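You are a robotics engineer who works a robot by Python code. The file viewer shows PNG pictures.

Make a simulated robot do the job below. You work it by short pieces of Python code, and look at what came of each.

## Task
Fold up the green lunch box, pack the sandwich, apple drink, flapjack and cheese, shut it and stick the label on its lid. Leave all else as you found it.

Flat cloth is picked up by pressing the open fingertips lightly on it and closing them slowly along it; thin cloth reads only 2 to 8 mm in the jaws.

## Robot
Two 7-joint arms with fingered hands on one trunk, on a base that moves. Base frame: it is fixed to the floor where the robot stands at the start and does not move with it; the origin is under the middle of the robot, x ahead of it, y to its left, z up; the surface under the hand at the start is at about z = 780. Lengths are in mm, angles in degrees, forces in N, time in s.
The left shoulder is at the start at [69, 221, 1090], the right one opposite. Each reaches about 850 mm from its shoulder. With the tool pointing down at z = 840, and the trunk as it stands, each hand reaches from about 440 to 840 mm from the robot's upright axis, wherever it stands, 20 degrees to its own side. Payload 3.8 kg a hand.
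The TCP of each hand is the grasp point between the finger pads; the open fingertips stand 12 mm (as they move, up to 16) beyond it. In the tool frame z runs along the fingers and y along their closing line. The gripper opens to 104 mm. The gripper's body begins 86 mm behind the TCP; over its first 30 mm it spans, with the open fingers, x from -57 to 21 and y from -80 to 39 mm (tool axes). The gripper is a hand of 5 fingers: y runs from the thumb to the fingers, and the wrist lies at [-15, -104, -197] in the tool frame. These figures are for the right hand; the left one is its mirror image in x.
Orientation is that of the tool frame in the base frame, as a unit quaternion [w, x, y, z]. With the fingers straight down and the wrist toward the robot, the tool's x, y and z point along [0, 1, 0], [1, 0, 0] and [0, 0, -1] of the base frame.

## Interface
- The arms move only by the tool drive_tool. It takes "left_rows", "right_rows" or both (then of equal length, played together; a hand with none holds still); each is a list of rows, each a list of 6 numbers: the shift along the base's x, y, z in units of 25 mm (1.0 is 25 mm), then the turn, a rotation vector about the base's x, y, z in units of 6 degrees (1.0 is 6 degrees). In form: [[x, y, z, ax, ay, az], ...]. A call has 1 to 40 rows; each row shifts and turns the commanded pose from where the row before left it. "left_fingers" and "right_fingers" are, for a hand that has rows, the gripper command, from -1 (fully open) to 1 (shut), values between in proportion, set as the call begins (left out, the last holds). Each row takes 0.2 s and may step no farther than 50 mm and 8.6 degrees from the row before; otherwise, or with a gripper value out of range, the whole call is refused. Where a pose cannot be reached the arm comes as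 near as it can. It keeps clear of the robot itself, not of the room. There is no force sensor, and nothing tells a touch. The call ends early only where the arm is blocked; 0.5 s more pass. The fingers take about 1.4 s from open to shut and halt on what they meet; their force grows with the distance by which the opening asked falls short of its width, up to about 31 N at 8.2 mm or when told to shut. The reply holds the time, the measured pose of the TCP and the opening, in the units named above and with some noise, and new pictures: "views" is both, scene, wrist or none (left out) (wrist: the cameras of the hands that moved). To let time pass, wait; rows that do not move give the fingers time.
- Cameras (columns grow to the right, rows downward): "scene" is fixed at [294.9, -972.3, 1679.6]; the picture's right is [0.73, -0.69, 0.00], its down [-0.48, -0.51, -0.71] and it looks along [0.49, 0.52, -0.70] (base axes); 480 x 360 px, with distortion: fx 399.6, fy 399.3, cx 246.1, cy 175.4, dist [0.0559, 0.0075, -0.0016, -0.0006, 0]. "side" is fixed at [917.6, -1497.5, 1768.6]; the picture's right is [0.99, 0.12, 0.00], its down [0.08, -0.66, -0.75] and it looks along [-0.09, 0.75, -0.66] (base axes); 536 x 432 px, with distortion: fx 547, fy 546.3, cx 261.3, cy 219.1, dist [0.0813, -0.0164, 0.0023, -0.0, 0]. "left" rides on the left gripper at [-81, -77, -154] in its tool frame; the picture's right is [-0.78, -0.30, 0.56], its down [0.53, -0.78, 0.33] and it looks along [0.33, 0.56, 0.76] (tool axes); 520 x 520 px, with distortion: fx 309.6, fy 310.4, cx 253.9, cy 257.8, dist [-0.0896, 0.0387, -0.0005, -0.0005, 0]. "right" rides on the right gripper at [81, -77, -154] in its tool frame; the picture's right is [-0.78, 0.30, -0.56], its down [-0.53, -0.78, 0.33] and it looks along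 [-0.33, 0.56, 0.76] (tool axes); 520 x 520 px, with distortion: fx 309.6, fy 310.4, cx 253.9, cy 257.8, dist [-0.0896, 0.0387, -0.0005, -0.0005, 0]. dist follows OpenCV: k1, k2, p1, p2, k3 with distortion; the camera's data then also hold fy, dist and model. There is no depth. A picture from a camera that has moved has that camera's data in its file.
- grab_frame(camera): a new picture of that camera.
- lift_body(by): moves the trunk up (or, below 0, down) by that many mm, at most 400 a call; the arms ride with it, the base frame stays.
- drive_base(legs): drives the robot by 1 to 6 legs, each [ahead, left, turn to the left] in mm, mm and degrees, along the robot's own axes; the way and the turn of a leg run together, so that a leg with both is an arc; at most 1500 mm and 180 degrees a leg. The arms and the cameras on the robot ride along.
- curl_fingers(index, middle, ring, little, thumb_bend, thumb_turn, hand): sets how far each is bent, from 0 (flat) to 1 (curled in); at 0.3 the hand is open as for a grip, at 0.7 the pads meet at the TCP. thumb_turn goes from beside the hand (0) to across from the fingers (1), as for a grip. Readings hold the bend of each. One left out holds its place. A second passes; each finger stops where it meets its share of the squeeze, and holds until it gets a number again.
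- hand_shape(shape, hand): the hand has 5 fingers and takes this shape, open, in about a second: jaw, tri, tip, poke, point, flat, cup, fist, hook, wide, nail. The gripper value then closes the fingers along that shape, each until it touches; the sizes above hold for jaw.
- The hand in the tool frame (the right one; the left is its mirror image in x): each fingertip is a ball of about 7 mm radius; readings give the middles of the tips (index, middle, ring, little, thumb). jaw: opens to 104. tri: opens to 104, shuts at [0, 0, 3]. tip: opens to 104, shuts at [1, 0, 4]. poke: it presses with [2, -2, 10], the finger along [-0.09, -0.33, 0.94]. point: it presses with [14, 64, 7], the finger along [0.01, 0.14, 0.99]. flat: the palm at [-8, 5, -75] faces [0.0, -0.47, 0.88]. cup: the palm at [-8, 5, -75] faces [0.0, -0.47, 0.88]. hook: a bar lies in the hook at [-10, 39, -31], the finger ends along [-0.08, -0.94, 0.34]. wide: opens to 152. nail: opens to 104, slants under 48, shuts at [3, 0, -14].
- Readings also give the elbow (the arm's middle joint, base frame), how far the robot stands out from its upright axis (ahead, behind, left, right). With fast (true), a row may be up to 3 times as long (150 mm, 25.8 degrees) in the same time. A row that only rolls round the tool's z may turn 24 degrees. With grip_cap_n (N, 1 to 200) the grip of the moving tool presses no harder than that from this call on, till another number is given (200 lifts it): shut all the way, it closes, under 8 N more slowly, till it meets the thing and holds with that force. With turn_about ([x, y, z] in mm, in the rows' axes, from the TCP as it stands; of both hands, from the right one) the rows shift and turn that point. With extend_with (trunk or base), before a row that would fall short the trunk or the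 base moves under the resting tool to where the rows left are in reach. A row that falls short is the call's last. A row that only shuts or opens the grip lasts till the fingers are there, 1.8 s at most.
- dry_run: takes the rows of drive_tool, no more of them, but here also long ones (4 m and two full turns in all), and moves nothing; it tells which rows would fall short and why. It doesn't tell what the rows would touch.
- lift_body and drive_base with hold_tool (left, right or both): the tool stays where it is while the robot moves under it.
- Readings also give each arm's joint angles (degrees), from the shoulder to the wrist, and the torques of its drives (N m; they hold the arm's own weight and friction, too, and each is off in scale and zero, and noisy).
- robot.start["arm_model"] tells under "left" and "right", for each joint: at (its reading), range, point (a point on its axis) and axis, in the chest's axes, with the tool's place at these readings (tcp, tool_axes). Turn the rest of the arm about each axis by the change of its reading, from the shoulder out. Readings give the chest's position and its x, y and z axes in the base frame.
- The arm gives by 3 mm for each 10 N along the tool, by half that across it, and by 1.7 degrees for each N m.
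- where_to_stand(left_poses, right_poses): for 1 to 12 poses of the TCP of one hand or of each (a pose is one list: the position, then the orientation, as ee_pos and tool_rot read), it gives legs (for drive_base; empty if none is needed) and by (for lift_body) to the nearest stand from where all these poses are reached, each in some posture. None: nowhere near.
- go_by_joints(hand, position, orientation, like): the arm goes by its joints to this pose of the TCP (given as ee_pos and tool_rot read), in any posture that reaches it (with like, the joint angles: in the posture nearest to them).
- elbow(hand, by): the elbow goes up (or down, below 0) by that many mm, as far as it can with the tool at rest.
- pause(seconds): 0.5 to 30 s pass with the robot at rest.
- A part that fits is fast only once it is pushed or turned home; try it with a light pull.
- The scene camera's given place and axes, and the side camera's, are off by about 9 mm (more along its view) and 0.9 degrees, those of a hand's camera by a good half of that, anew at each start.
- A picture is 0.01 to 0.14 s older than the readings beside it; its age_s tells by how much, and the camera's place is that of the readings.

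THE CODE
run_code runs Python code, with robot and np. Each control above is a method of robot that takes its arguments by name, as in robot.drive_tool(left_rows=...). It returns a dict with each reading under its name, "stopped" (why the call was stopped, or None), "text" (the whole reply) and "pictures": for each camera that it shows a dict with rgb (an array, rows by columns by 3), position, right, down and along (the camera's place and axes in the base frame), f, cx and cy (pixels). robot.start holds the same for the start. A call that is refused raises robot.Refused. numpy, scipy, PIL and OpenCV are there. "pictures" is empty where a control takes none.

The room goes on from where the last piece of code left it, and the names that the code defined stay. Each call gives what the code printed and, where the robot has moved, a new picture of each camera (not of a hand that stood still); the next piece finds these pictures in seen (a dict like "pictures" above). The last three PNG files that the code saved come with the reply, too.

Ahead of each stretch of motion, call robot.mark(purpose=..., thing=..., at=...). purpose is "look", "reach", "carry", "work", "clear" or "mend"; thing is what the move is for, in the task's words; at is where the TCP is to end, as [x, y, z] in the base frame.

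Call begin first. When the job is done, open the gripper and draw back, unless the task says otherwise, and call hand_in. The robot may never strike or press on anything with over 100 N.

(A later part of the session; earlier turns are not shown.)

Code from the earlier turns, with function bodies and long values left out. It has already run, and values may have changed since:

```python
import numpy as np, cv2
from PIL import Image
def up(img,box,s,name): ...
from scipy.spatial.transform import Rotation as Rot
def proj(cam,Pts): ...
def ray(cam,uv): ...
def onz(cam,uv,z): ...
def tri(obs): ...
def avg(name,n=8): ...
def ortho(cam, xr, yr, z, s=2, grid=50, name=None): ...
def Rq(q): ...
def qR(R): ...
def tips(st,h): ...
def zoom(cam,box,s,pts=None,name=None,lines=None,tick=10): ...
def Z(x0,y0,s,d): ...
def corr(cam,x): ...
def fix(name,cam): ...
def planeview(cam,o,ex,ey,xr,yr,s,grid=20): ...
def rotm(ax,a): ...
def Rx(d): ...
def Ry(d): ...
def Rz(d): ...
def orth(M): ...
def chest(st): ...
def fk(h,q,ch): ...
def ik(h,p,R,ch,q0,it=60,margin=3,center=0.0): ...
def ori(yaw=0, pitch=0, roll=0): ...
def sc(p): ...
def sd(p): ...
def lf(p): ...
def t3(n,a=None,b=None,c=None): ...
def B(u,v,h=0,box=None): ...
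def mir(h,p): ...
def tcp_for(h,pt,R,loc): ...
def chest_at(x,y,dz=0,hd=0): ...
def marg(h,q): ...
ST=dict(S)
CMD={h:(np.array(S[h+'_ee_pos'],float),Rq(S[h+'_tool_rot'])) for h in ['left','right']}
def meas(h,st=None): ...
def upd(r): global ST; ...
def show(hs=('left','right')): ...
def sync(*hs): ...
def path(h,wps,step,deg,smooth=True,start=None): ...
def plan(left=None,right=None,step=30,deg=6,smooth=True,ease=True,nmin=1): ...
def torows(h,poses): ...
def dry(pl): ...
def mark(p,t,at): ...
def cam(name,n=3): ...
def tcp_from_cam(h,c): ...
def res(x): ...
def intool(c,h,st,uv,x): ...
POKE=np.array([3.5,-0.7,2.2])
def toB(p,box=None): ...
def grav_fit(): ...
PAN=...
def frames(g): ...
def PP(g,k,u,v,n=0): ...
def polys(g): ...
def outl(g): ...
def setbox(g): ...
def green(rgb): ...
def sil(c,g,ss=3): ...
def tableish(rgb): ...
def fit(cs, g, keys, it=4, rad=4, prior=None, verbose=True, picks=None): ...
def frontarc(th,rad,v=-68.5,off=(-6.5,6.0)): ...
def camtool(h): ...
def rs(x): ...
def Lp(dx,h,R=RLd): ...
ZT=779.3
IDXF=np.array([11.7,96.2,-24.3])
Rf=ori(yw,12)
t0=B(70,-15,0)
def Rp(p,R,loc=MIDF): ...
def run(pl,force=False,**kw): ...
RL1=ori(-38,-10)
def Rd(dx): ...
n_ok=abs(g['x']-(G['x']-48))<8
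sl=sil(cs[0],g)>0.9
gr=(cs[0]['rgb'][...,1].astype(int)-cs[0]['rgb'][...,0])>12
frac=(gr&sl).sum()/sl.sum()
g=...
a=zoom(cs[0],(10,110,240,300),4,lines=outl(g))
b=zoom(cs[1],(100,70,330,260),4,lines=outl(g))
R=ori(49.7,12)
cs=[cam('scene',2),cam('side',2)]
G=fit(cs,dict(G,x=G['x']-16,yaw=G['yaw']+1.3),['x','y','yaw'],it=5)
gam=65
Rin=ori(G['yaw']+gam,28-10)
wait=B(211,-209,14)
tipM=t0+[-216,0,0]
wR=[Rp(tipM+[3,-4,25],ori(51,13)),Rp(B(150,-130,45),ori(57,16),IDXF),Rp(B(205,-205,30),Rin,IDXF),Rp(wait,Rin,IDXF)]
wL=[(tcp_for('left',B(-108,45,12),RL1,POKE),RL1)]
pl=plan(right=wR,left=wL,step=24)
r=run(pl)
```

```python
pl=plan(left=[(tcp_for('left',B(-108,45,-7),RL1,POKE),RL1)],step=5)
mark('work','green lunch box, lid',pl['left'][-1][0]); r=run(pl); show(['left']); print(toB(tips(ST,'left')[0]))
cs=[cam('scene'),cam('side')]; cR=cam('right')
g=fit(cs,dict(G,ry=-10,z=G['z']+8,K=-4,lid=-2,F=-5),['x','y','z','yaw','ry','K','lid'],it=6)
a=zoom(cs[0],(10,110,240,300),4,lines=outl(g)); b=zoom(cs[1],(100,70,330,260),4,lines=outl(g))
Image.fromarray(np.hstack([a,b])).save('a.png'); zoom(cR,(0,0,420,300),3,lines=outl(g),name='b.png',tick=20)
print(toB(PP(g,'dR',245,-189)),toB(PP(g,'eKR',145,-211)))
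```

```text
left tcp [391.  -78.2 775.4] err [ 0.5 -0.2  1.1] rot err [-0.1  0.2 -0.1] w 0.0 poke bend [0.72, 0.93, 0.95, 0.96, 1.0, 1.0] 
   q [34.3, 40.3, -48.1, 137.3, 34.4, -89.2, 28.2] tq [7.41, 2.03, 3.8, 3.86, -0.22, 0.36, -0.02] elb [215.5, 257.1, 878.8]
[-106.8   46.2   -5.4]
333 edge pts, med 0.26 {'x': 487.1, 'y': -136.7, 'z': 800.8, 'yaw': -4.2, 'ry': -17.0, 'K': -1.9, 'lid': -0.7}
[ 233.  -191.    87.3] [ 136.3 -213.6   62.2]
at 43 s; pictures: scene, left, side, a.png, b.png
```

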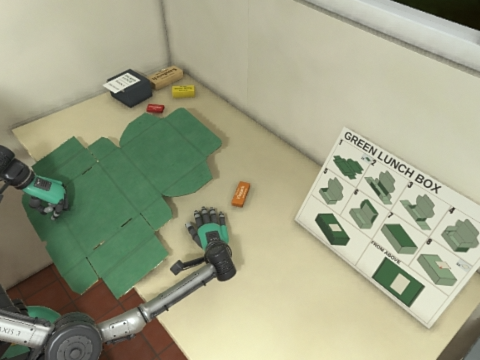

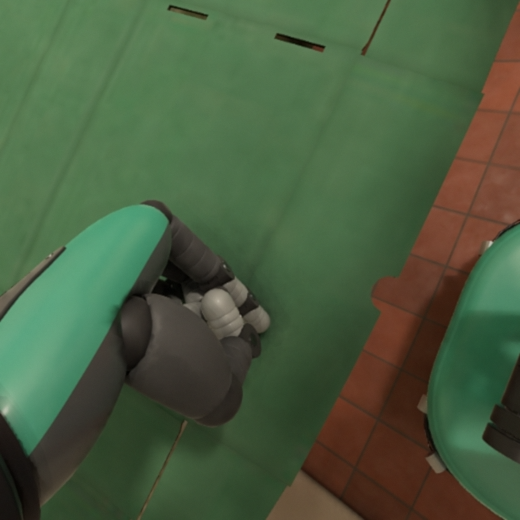

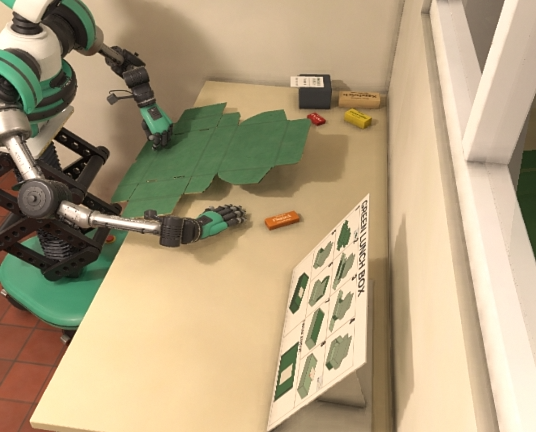

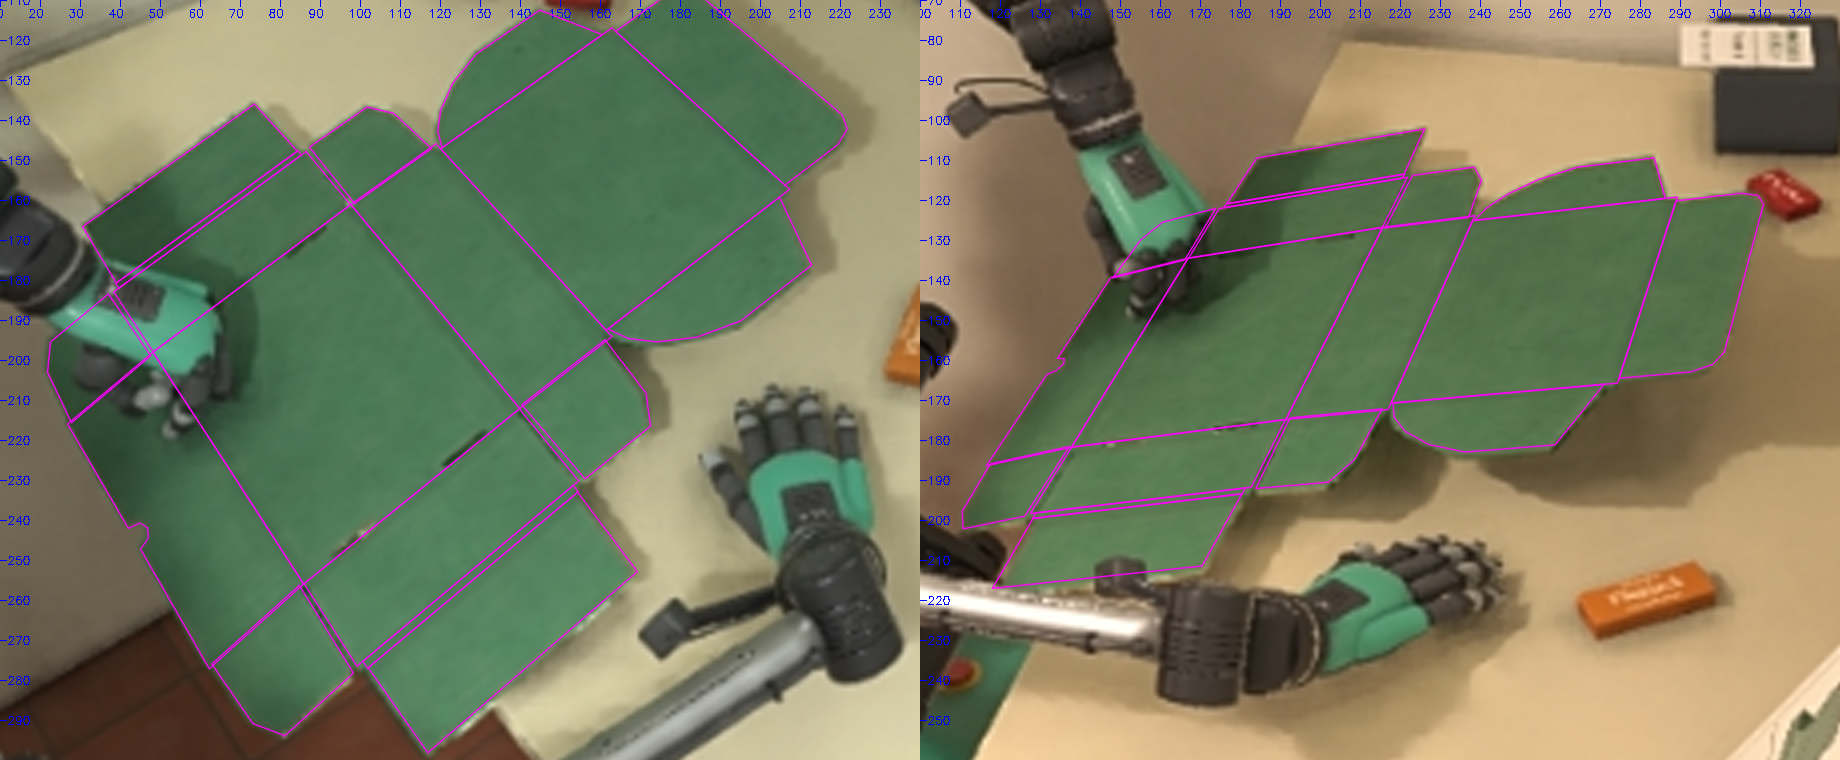

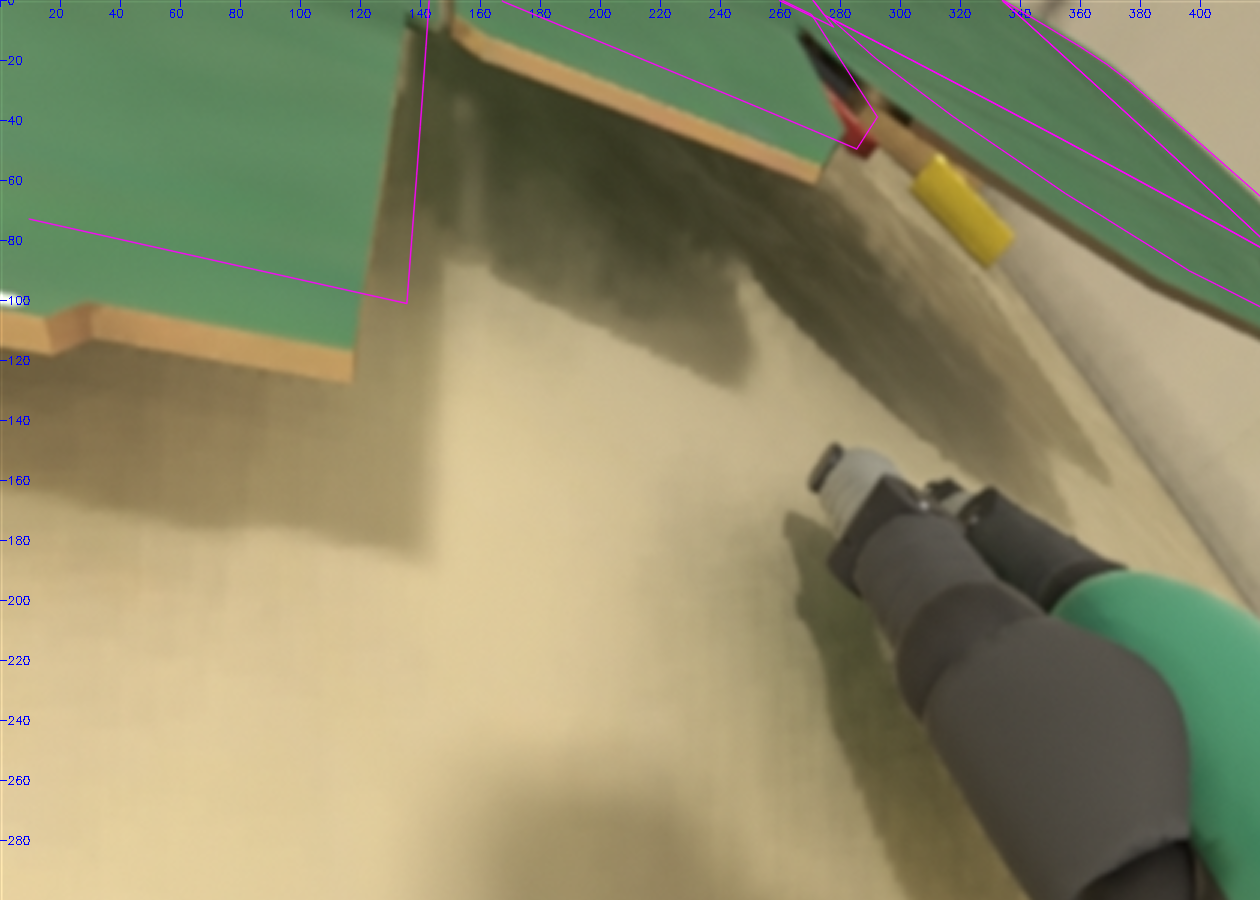

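```python
MCP=np.array([[12,22,-68],[-9,24,-67],[-28,21,-69],[-46,12,-72],[4,-24,-90.]])
FLEN=[87,96,89,74,104]
def finger_pts(i,tip,n=7,flat_thumb=False):
    a=MCP[i].copy(); L=FLEN[i]
    if i==4 and tip[0]>25: a=np.array([22,-24,-88.]); L=96
    d=tip-a; c=np.linalg.norm(d); e=d/c
    if i<4: b=np.array([0,e[2],-e[1]])
    elif tip[0]>25: b=np.array([1.,0,0])
    else: b=np.array([0,-e[2],e[1]])
    b=b-e*(b@e); b/=np.linalg.norm(b); t=np.linspace(0,1,n)
    if c>=L-0.3: return a+t[:,None]*d
    ph=np.linspace(0.01,2.8,200); ph=ph[np.abs(np.sin(ph)/ph-c/L).argmin()]; r=c/2/np.sin(ph); an=(2*t-1)*ph
    return a+d/2+np.outer(r*np.sin(an),e)+np.outer(r*(np.cos(an)-np.cos(ph)),b)
def hand_sph(h,tp):
    tp=np.array(tp,float)*([-1,1,1] if h=='left' else [1,1,1]); S_=[]
    for i,nm in enumerate(['idx','mid','ring','lit','th']):
        P_=finger_pts(i,tp[i],9); rr=np.linspace(10,7.3,9) if i<4 else np.array([16,16,15,13,11,10,9,8.5,7.8])
        S_+=[(p,r,nm+str(j)) for j,(p,r) in enumerate(zip(P_,rr))]
    for x in (6,-17,-41):
        for y,z in ((20,-76),(0,-88),(-20,-100)): S_.append((np.array([x,y,z]),17,'palm'))
    S_+=[(np.array([-15,-40,-115.]),27,'heel'),(np.array([-15,-58,-137.]),35,'flange'),(np.array([-15,-78,-163.]),36,'flange'),(np.array([-15,-104,-197.]),48,'wrist'),(np.array([86,-85,-165.]),24,'cam'),(np.array([45,-85,-170.]),14,'cam'),(np.array([80,-105,-190.]),12,'cable')]
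    return np.array([mir(h,s[0]) for s in S_]),np.array([s[1] for s in S_]),[s[2] for s in S_]
def d_poly(Pl,poly):
    Q=np.array(poly,float); p2=Pl[:,:2]; dm=np.full(len(Pl),1e9); ins=np.zeros(len(Pl),bool)
    for a,b in zip(Q,np.roll(Q,-1,0)):
        t=np.clip((p2-a)@(b-a)/((b-a)@(b-a)),0,1); dm=np.minimum(dm,np.linalg.norm(p2-a-t[:,None]*(b-a),axis=1))
        if a[1]!=b[1]: ins^=((a[1]>p2[:,1])!=(b[1]>p2[:,1]))&(p2[:,0]<(b[0]-a[0])*(p2[:,1]-a[1])/(b[1]-a[1])+a[0])
    return np.hypot(np.where(ins,0,dm),Pl[:,2])
def d_box(Pw,c,yaw,half):
    q=np.abs((Pw-np.array(c))@Rz(yaw))-np.array(half); return np.linalg.norm(np.maximum(q,0),axis=1)+np.minimum(q.max(1),0)
OBJ={'table':((444+345,-150-200,ZT-15),-2.1,(352,730,15)),'sandwich':((1034,273,ZT+18),5.5,(72,29,18)),'drink':((1032,154,ZT+15.5),-38,(43,20,15.5)),'cheese':((894,145,ZT+7),-47.5,(30,17,7)),'flapjack':((836,-392,ZT+9),32,(46,16,9)),'disp':((877,279,ZT+37),6,(55,60,37)),'label':((849,279,856),6,(58,38,1)),'wallL':((600,493,1200),-2.1,(900,100,1200)),'wallB':((1225,0,1200),-2.1,(100,1500,1200))}
def clear(h,pose,tp,g,thr=8,other=None,q=None,skip=()):
    P_,rr,nm=hand_sph(h,tp); W=pose[0]+P_@pose[1].T; out={}
    if q is not None:
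        pts=fk(h,q,chest(ST))[2]; ex=[(pts[3],58,'elbow')]+[(pts[4]+(pts[5]-pts[4])*t,26,'forearm') for t in np.linspace(0,1,7)]
        W=np.vstack([W,[e[0] for e in ex]]); rr=np.r_[rr,[e[1] for e in ex]]; nm=nm+[e[2] for e in ex]
    Fm=frames(g)
    for k in PAN:
        out[k]=d_poly((W-Fm[k][1])@Fm[k][0],PAN[k][3])-rr-1.3
    for k,v in OBJ.items(): out[k]=d_box(W,*v)-rr
    if other is not None:
        h2,pose2,tp2=other; P2,r2,n2=hand_sph(h2,tp2); W2=pose2[0]+P2@pose2[1].T
        out['other']=(np.linalg.norm(W[:,None]-W2[None],axis=2)-r2[None]).min(1)-rr
    return ' '.join('%s/%s:%.0f'%(k,nm[v.argmin()],v.min()) for k,v in out.items() if v.min()<thr and k not in skip)
def chk(h,poses,tp,gs,q0=None,labels=None,**kw):
    q=np.array(q0 if q0 is not None else ST[h+'_joint angles'],float)
    for i,ps in enumerate(poses):
        q,ep,er,pts=ik(h,ps[0],ps[1],chest(ST),q,margin=1,center=0.1); g=gs[i] if isinstance(gs,list) else gs
        t=tp[i] if isinstance(tp,dict) else tp
        print(labels[i] if labels else i,'ok' if ep<1.5 and er<1 else 'SHORT %.0f %.0f'%(ep,er),'m%d(j%d)'%marg(h,q),clear(h,ps,t,g,q=q,**kw))
    return q
TFLAT=np.array(ST['right_fingertips']); TPOKE=np.array(ST['left_fingertips'])
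gt=fit(cs+[cR],dict(g,rx=0.5,ry=-16),['x','y','z','yaw','ry','rx','K','lid'],it=6,rad=7)
G=dict(G,x=490.5,y=-135,yaw=-4.2); setbox(G)
def lidpose(th,gam,slope,u=245,v=-128,g=None,roll=None):
    g=dict(g or G,K=th,lid=0); Rk,tk=frames(g)['K']; Rr=frames(dict(g,K=th if roll is None else roll))['K'][0]
    R=Rr@ori(gam,28-slope); return Rp(tk+Rk@np.array([u,v,-9.]),R,IDXF)
P1=lidpose(17,73,6,roll=13)
mid=Rp(B(228,-168,26),Rot.from_matrix([CMD['right'][1],P1[1]]).mean().as_matrix(),IDXF)
print('insert'); q=chk('right',[mid,P1],TFLAT,gt)
print('rest'); chk('right',[P1],TFLAT,dict(G,ry=-9.5,z=789.5),q)
ths=[17,30,45,60,75,90,105,115]
LP=[P1]+[lidpose(t,73+15*min(1,(t-17)/55),6-11*min(1,(t-17)/30),v=-128+6*min(1,(t-17)/30)) for t in ths[1:]]
RLp=ori(-25,35); pinL=(tcp_for('left',B(15,40,9.5),RLp,POKE),RLp)
chk('right',LP,TFLAT,[dict(G,K=t) for t in ths],q,ths,other=('left',pinL,TPOKE))
chk('left',[pinL]*3,TPOKE,[dict(G,K=t) for t in (17,115,125)],thr=25)
```

```text
358 edge pts, med 0.25 {'x': 487.1, 'y': -134.3, 'z': 798.5, 'yaw': -4.7, 'ry': -16.8, 'rx': 0.8, 'K': -1.2, 'lid': -0.9}
insert
0 ok m44(j6) 
1 ok m45(j6) 
rest
0 ok m44(j6) lid/mid8:2 dR/idx3:-10
17 ok m44(j6) lid/idx8:2 dR/idx5:-9
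30 ok m44(j6) lid/mid8:1 dR/mid2:-10
45 ok m39(j6) lid/mid7:-2 dR/mid4:-6
60 ok m36(j7) lid/mid7:-2 dR/mid4:-5
75 ok m29(j7) lid/mid7:-3 dR/mid4:-5
90 ok m18(j7) lid/mid7:-3 dR/mid4:-5
105 ok m5(j7) lid/mid7:-3 dR/mid4:-5
115 SHORT 31 7 m1(j7) lid/mid7:-3 dR/mid4:-5
0 ok m12(j4) base/idx8:-2 table/idx8:2
1 ok m12(j4) base/idx8:-2 K/mid3:19 lid/ring2:19 table/idx8:2
2 ok m12(j4) base/idx8:-2 K/mid3:6 lid/mid2:2 dL/palm:19 table/idx8:2
at 43 s; pictures: none, as the robot has not moved
```

```python
FLEN=[86,94.5,88,72.5,104]
pl=plan(right=[mid,P1],step=18)
mark('reach','green lunch box, lid',P1[0]); r=run(pl)
def Lb(u,v,h,R): return (tcp_for('left',B(u,v,h),R,POKE),R)
pl=plan(left=[Lb(-108,45,6,RL1)],step=5); mark('clear','green lunch box',pl['left'][-1][0]); r=run(pl)
pl=plan(left=[Lb(-95,45,28,ori(-37,-7)),Lb(-30,42,42,ori(-30,15)),Lb(15,40,34,RLp)],step=22)
mark('reach','green lunch box',pl['left'][-1][0]); r=run(pl)
cs=[cam('scene',2),cam('side',2)]; g=fit(cs,dict(G,ry=-9,z=789),['x','y','z','yaw','ry','rx'],it=5)
if np.hypot(g['x']-G['x'],g['y']-G['y'])<12:
    pl=plan(left=[Lb(15,40,1.5,RLp)],step=7); mark('work','green lunch box',pl['left'][-1][0]); r=run(pl)
show(); print(toB(tips(ST,'left')[0]),ST['left_fingertips'][0])
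cs=[cam('scene'),cam('side')]; g=fit(cs,dict(G,K=17,lid=1,dR=5),['x','y','yaw','ry','rx','K','lid','dR'],it=6)
def view(g,name='a.png',b1=(10,60,240,300),b2=(100,30,330,270),s=4,lines=True):
    a=zoom(cs[0],b1,s,lines=outl(g) if lines else None); b=zoom(cs[1],b2,s,lines=outl(g) if lines else None); Image.fromarray(np.hstack([a,b])).save(name)
view(g)
```

```text
286 edge pts, med 0.25 {'x': 491.4, 'y': -127.1, 'z': 791.5, 'yaw': -2.2, 'ry': -12.8, 'rx': 0.1}
left tcp [511.1 -93.4 789.3] err [ 1.9 -0.7  6.3] rot err [-0.1 -0.4 -0.1] w 0.0 poke bend [0.7, 0.93, 0.95, 0.96, 1.0, 1.0] 
   q [11.7, 39.6, -39.5, 130.3, -14.8, -39.6, 46.3] tq [1.62, 2.94, 1.3, 2.17, 0.25, -0.65, -0.11] elb [129.8, 258.2, 854.1]
right tcp [ 717.7 -362.9  758.6] err [ 1.1 -2.7 -0.9] rot err [-0.2  0.2  0.1] w 0.0 flat bend [0.0, 0.01, 0.0, 0.0, 0.7, 0.0] 
   q [57.1, 25.9, -17.8, 46.6, 92.4, -70.0, -94.3] tq [19.23, 3.37, 4.97, 6.56, 1.7, 0.18, 0.14] elb [317.3, -474.7, 922.2]
[21.5 39.4  9. ] [-1.9, 3.5, 3.7]
309 edge pts, med 0.24 {'x': 492.8, 'y': -129.4, 'yaw': -2.0, 'ry': -0.2, 'rx': 0.3, 'K': 14.9, 'lid': 5.6, 'dR': 12.6}
at 51 s; pictures: scene, right, left, side, a.png
```

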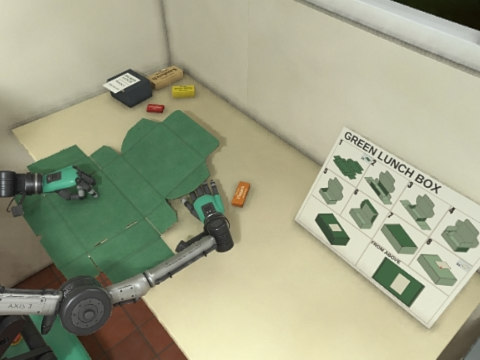

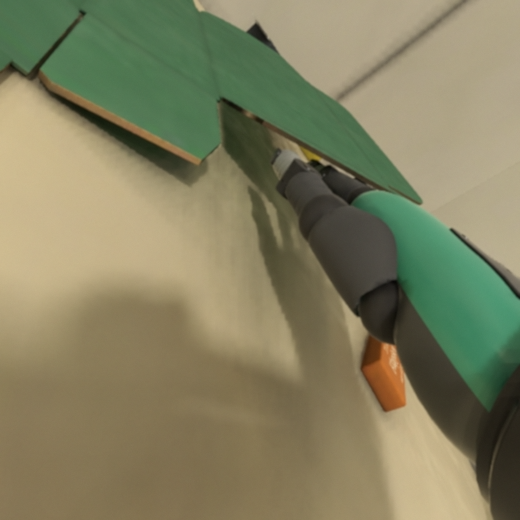

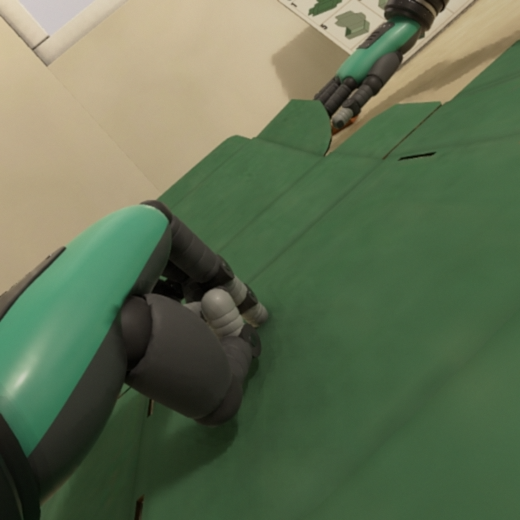

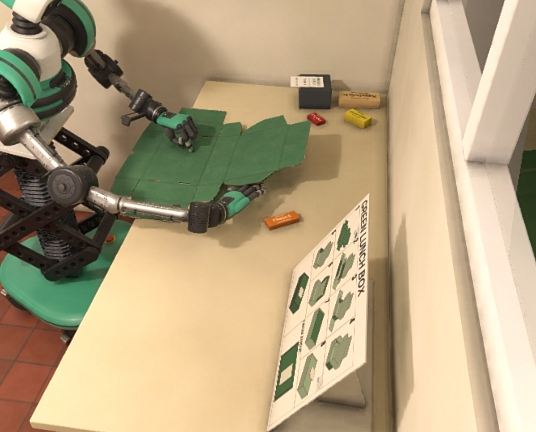

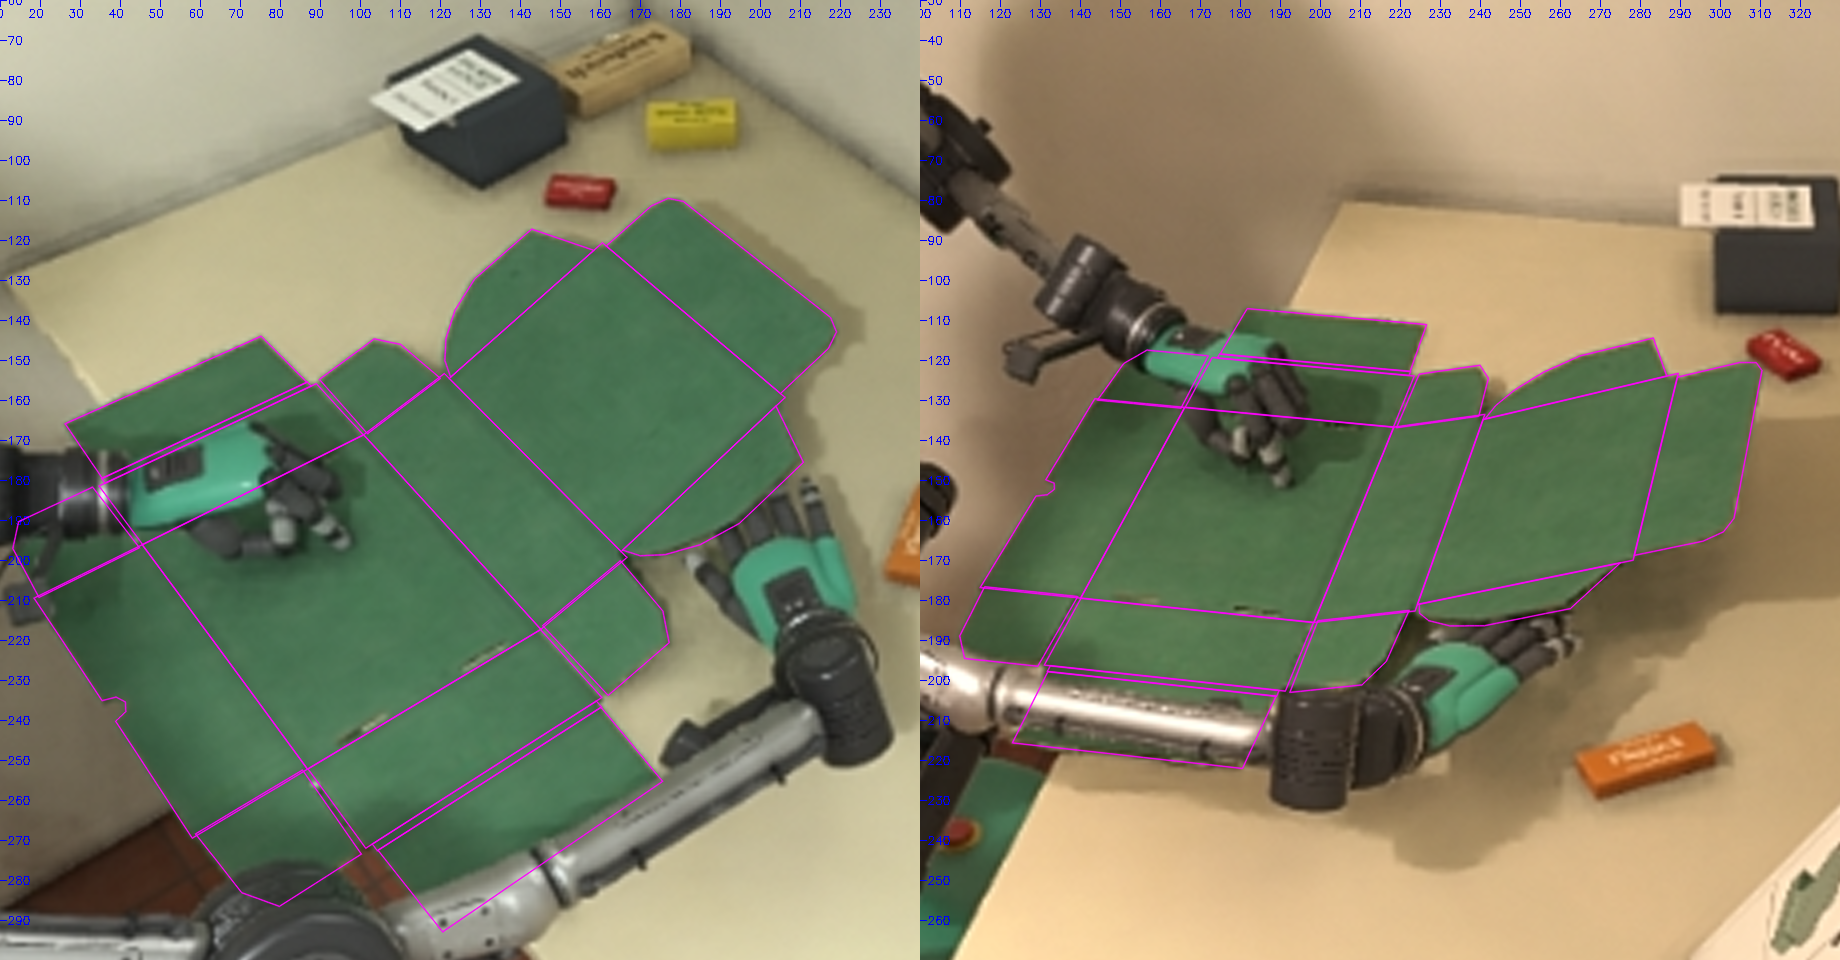

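```python
G=dict(G,x=g['x'],y=g['y'],yaw=g['yaw']); setbox(G)
LP=[lidpose(21,74,1,u=240,v=-128,roll=19),lidpose(30,77,-5,u=238,v=-116,roll=29),lidpose(44,80,-7,u=236,v=-114,roll=42)]
chk('right',LP,TFLAT,[dict(G,K=t) for t in (21,30,44)],other=('left',meas('left'),TPOKE))
mark('work','green lunch box, back wall',LP[-1][0]); r=run(plan(right=LP,step=14,deg=5)); show()
cs=[cam('scene'),cam('side')]; g=fit(cs,dict(G,K=41,lid=6,dR=5),['x','y','yaw','ry','rx','K','lid','dR'],it=6); view(g)
```

```text
0 ok m35(j4) lid/mid8:2 dR/mid2:-5
1 ok m28(j4) lid/mid8:-0 dR/mid7:0 table/cam:3
2 ok m36(j6) lid/mid8:-0 dR/mid6:1
left tcp [511.5 -94.3 790. ] err [ 2.3 -1.6  7. ] rot err [-0.1 -0.5 -0.2] w 0.0 poke bend [0.71, 0.93, 0.95, 0.96, 1.0, 1.0] 
   q [11.8, 39.6, -39.5, 130.4, -14.6, -39.7, 46.2] tq [0.7, 3.66, 0.05, 1.4, 0.68, -1.01, -0.09] elb [126.8, 259.9, 848.5]
right tcp [ 737.7 -319.7  823. ] err [ 0.3 -1.7  0.2] rot err [-0.1  0.2 -0. ] w 0.0 flat bend [0.0, 0.0, 0.0, 0.0, 0.7, 0.0] 
   q [58.1, 19.9, -8.1, 42.6, 102.6, -77.8, -131.1] tq [18.81, 1.67, 3.39, 6.2, 1.64, -0.39, 0.18] elb [323.9, -450.9, 920.3]
267 edge pts, med 0.22 {'x': 490.7, 'y': -128.8, 'yaw': -1.5, 'ry': -0.3, 'rx': 0.3, 'K': 41.2, 'lid': 6.0, 'dR': 6.6}
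at 53 s; pictures: scene, right, side, a.png
```

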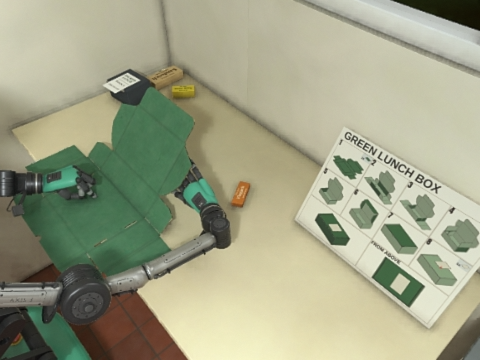

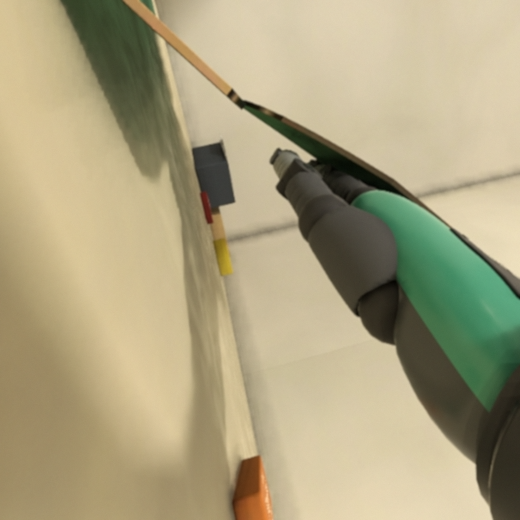

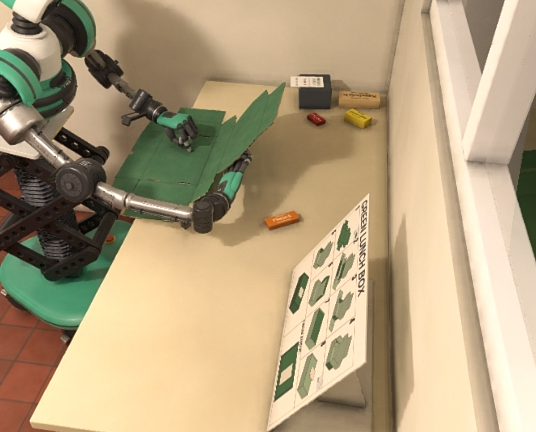

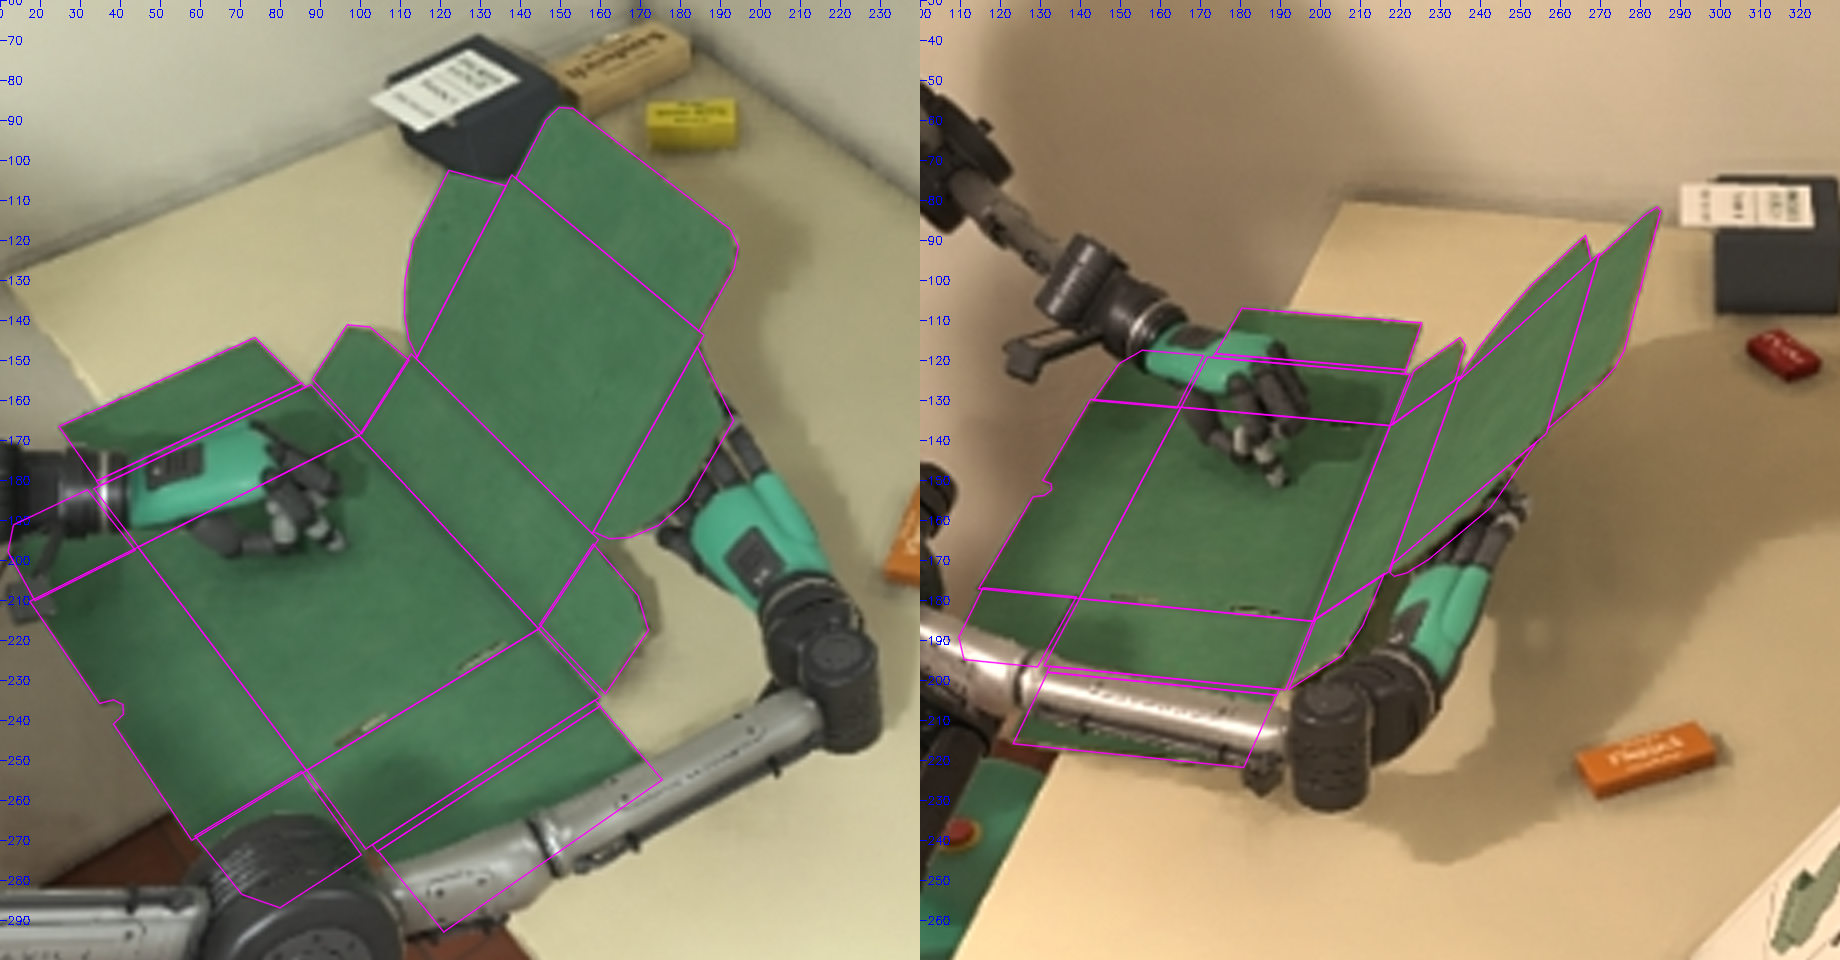

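```python
G=dict(G,x=g['x'],y=g['y'],yaw=g['yaw']); setbox(G)
mark('work','green lunch box, back wall',lidpose(103,90,0,u=223,v=-112,roll=35)[0])
r=upd(robot.curl_fingers(thumb_bend=0.9,thumb_turn=0.9,hand='right')); print(r['right_fingertips'],r['right_bend'])
FD=np.array([0,0.883,0.469]); FN=np.array([0,0.469,-0.883])
def handR(d,n,h='right'):
    d=np.array(d,float); d/=np.linalg.norm(d); n=np.array(n,float); n-=d*(n@d); n/=np.linalg.norm(n)
    return np.stack([d,n,np.cross(d,n)],1)@np.stack([FD,FN,np.cross(FD,FN)],1).T
def lidpose2(th,rho,lead=6,u=223,v=-112,out=0):
    Rk,tk=frames(dict(G,K=th))['K']; Rb=Rz(G['yaw'])
    d=Rk@np.array([out,1,np.tan(np.radians(lead))]); n=Rb@Ry(-rho)@np.array([0,0,1.])
    return Rp(tk+Rk@np.array([u,v,-9.]),handR(d,n),IDXF)
ths=[56,68,80,92,104]
LP=[lidpose2(t,42-(t-44)*0.25,u=236-(t-44)*0.22,out=0.17*max(0,(95-t)/51)) for t in ths]
chk('right',LP,ST['right_fingertips'],[dict(G,K=t) for t in ths],labels=ths,other=('left',meas('left'),TPOKE))
r=run(plan(right=LP,step=17,deg=5)); show(); print(ST['right_fingertips'])
cs=[cam('scene'),cam('side')]; g=fit(cs,dict(G,K=102,lid=4,dR=2),['x','y','yaw','K','lid'],it=6); view(g)
```

```text
[[10.5, 95.8, -24.8], [-9.5, 106.6, -20.7], [-33.1, 98.0, -23.8], [-54.7, 75.1, -36.4], [53.4, 32.3, -39.7]] [0.01, 0.0, 0.0, 0.0, 0.93, 0.24]
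56 ok m33(j6) lid/idx7:-1 dR/idx5:-2
68 ok m31(j6) lid/idx7:-0 eKR/th6:8 dR/idx5:-1
80 ok m30(j6) lid/idx7:0 dR/idx5:-0
92 ok m30(j6) lid/idx7:1 dR/idx6:1
104 ok m32(j6) lid/idx8:2 dR/idx7:2
left tcp [511.4 -93.7 789.9] err [ 2.2 -1.   6.9] rot err [-0.2 -0.6 -0.2] w 0.0 poke bend [0.71, 0.93, 0.95, 0.96, 1.0, 1.0] 
   q [11.8, 39.6, -39.4, 130.5, -14.7, -39.7, 46.3] tq [0.42, 3.74, 0.21, 1.26, 0.48, -1.14, -0.22] elb [128.0, 258.4, 852.4]
right tcp [ 597.4 -314.3  864. ] err [-0.3 -0.2  1.1] rot err [-0.   0.3 -0.3] w 61.0 fingers bend [0.01, 0.0, 0.0, 0.0, 0.95, 0.32] 
   q [42.0, 36.0, -11.6, 86.4, 102.0, -84.7, -94.5] tq [13.62, 4.45, 5.18, 4.49, 1.11, -0.09, 0.05] elb [253.3, -522.8, 897.9]
[[10.5, 96.1, -25.2], [-10.3, 108.3, -20.5], [-33.1, 98.0, -23.8], [-54.7, 75.1, -36.4], [44.8, 28.3, -31.0]]
385 edge pts, med 0.26 {'x': 489.7, 'y': -127.7, 'yaw': -2.1, 'K': 92.8, 'lid': 14.4}
at 57 s; pictures: scene, right, side, a.png
```

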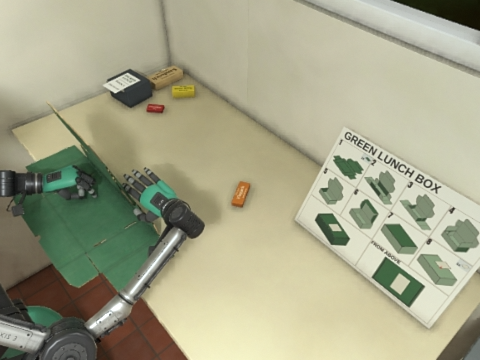

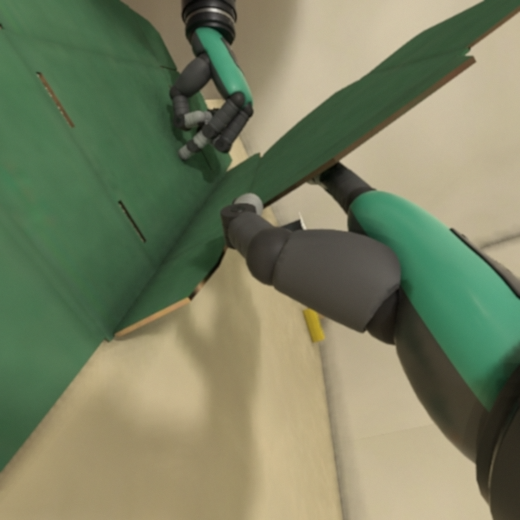

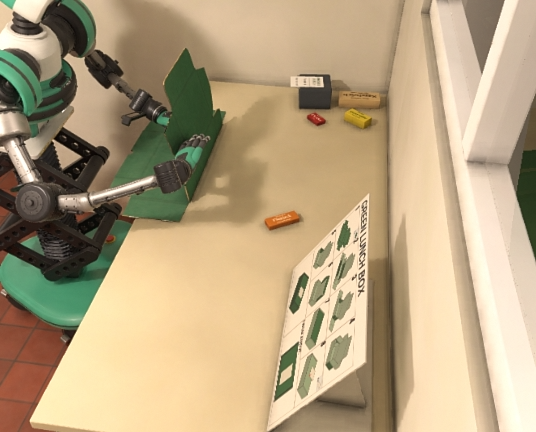

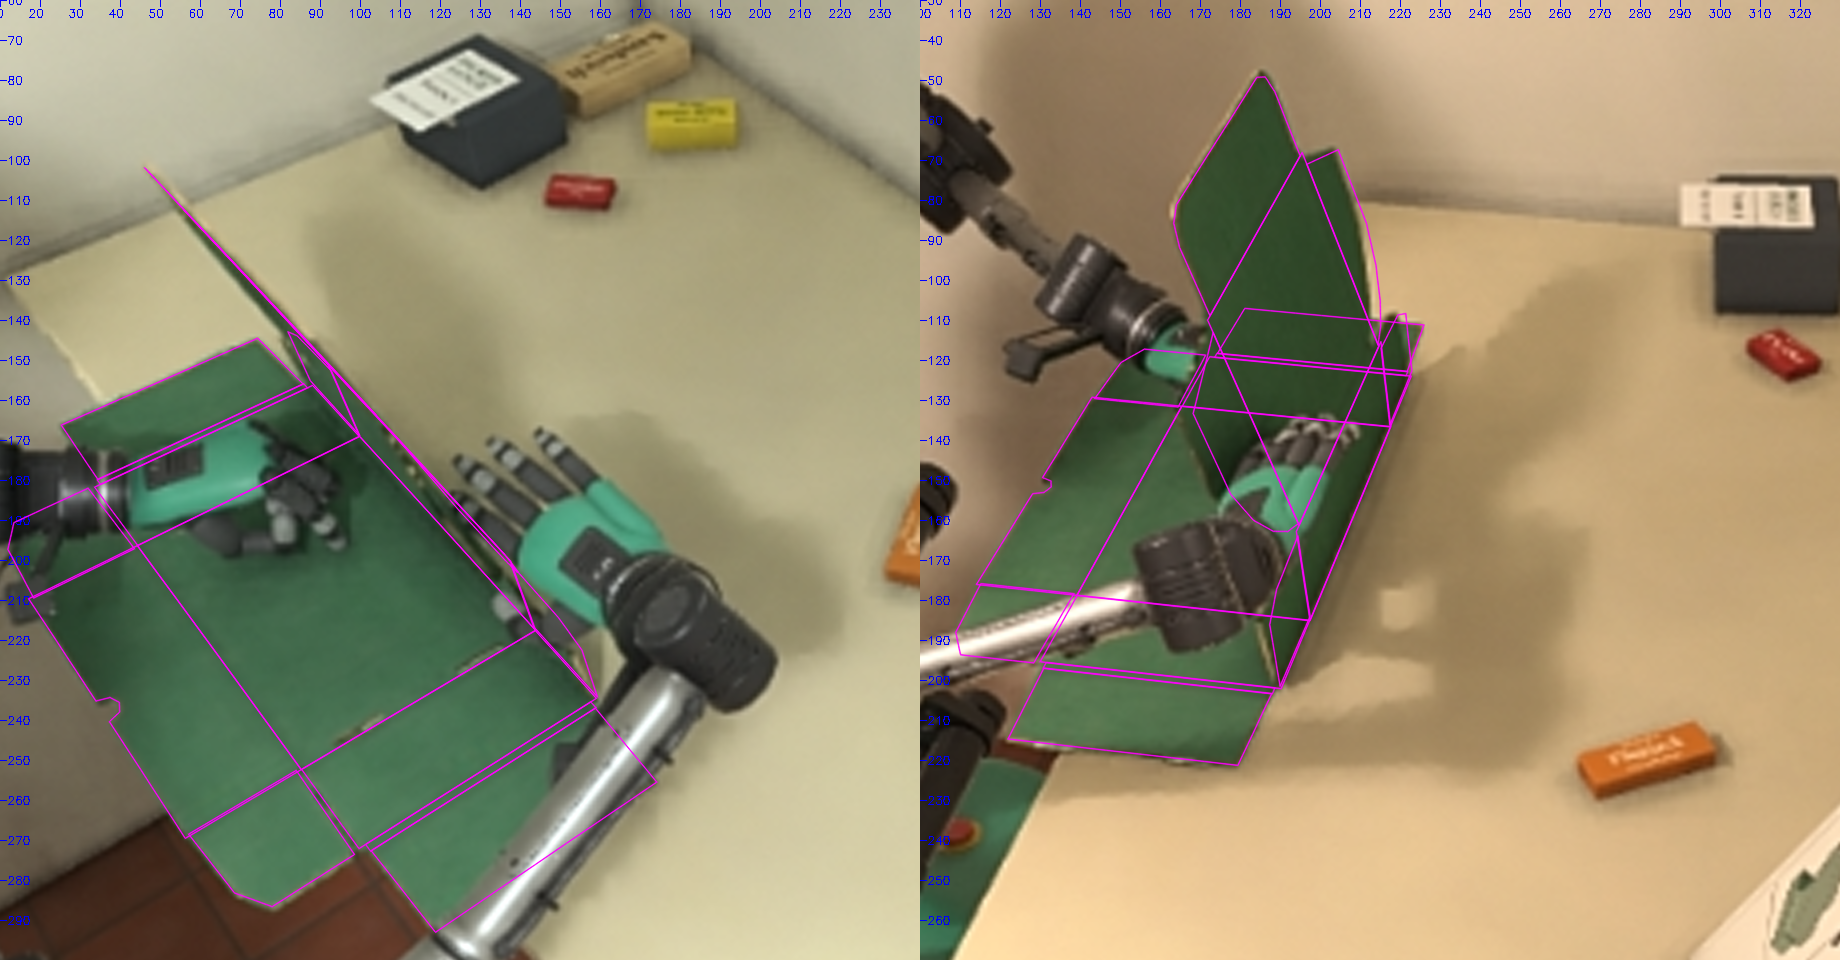

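```python
cR=cam('right'); cL=cam('left')
g=fit(cs+[cR,cL],g,['x','y','yaw','ry','K','lid','dR','dL','tuck','eKR'],it=6,rad=5,prior=dict(ry=1,tuck=3,dL=3))
print(clear('right',meas('right'),ST['right_fingertips'],g,thr=15))
a=zoom(cR,(0,0,520,520),1.8,lines=outl(g),tick=0); b=zoom(cL,(0,0,520,520),1.8,lines=outl(g),tick=0); Image.fromarray(np.hstack([a,b])).save('b.png'); view(g)
```

```text
535 edge pts, med 0.48 {'x': 489.4, 'y': -126.1, 'yaw': -2.1, 'ry': 0.4, 'K': 92.3, 'lid': 15.1, 'dR': 24.3, 'dL': 10.2, 'tuck': 5.0, 'eKR': 6.4}
lid/idx8:-9 dR/idx7:-8
at 57 s; pictures: b.png, a.png
```

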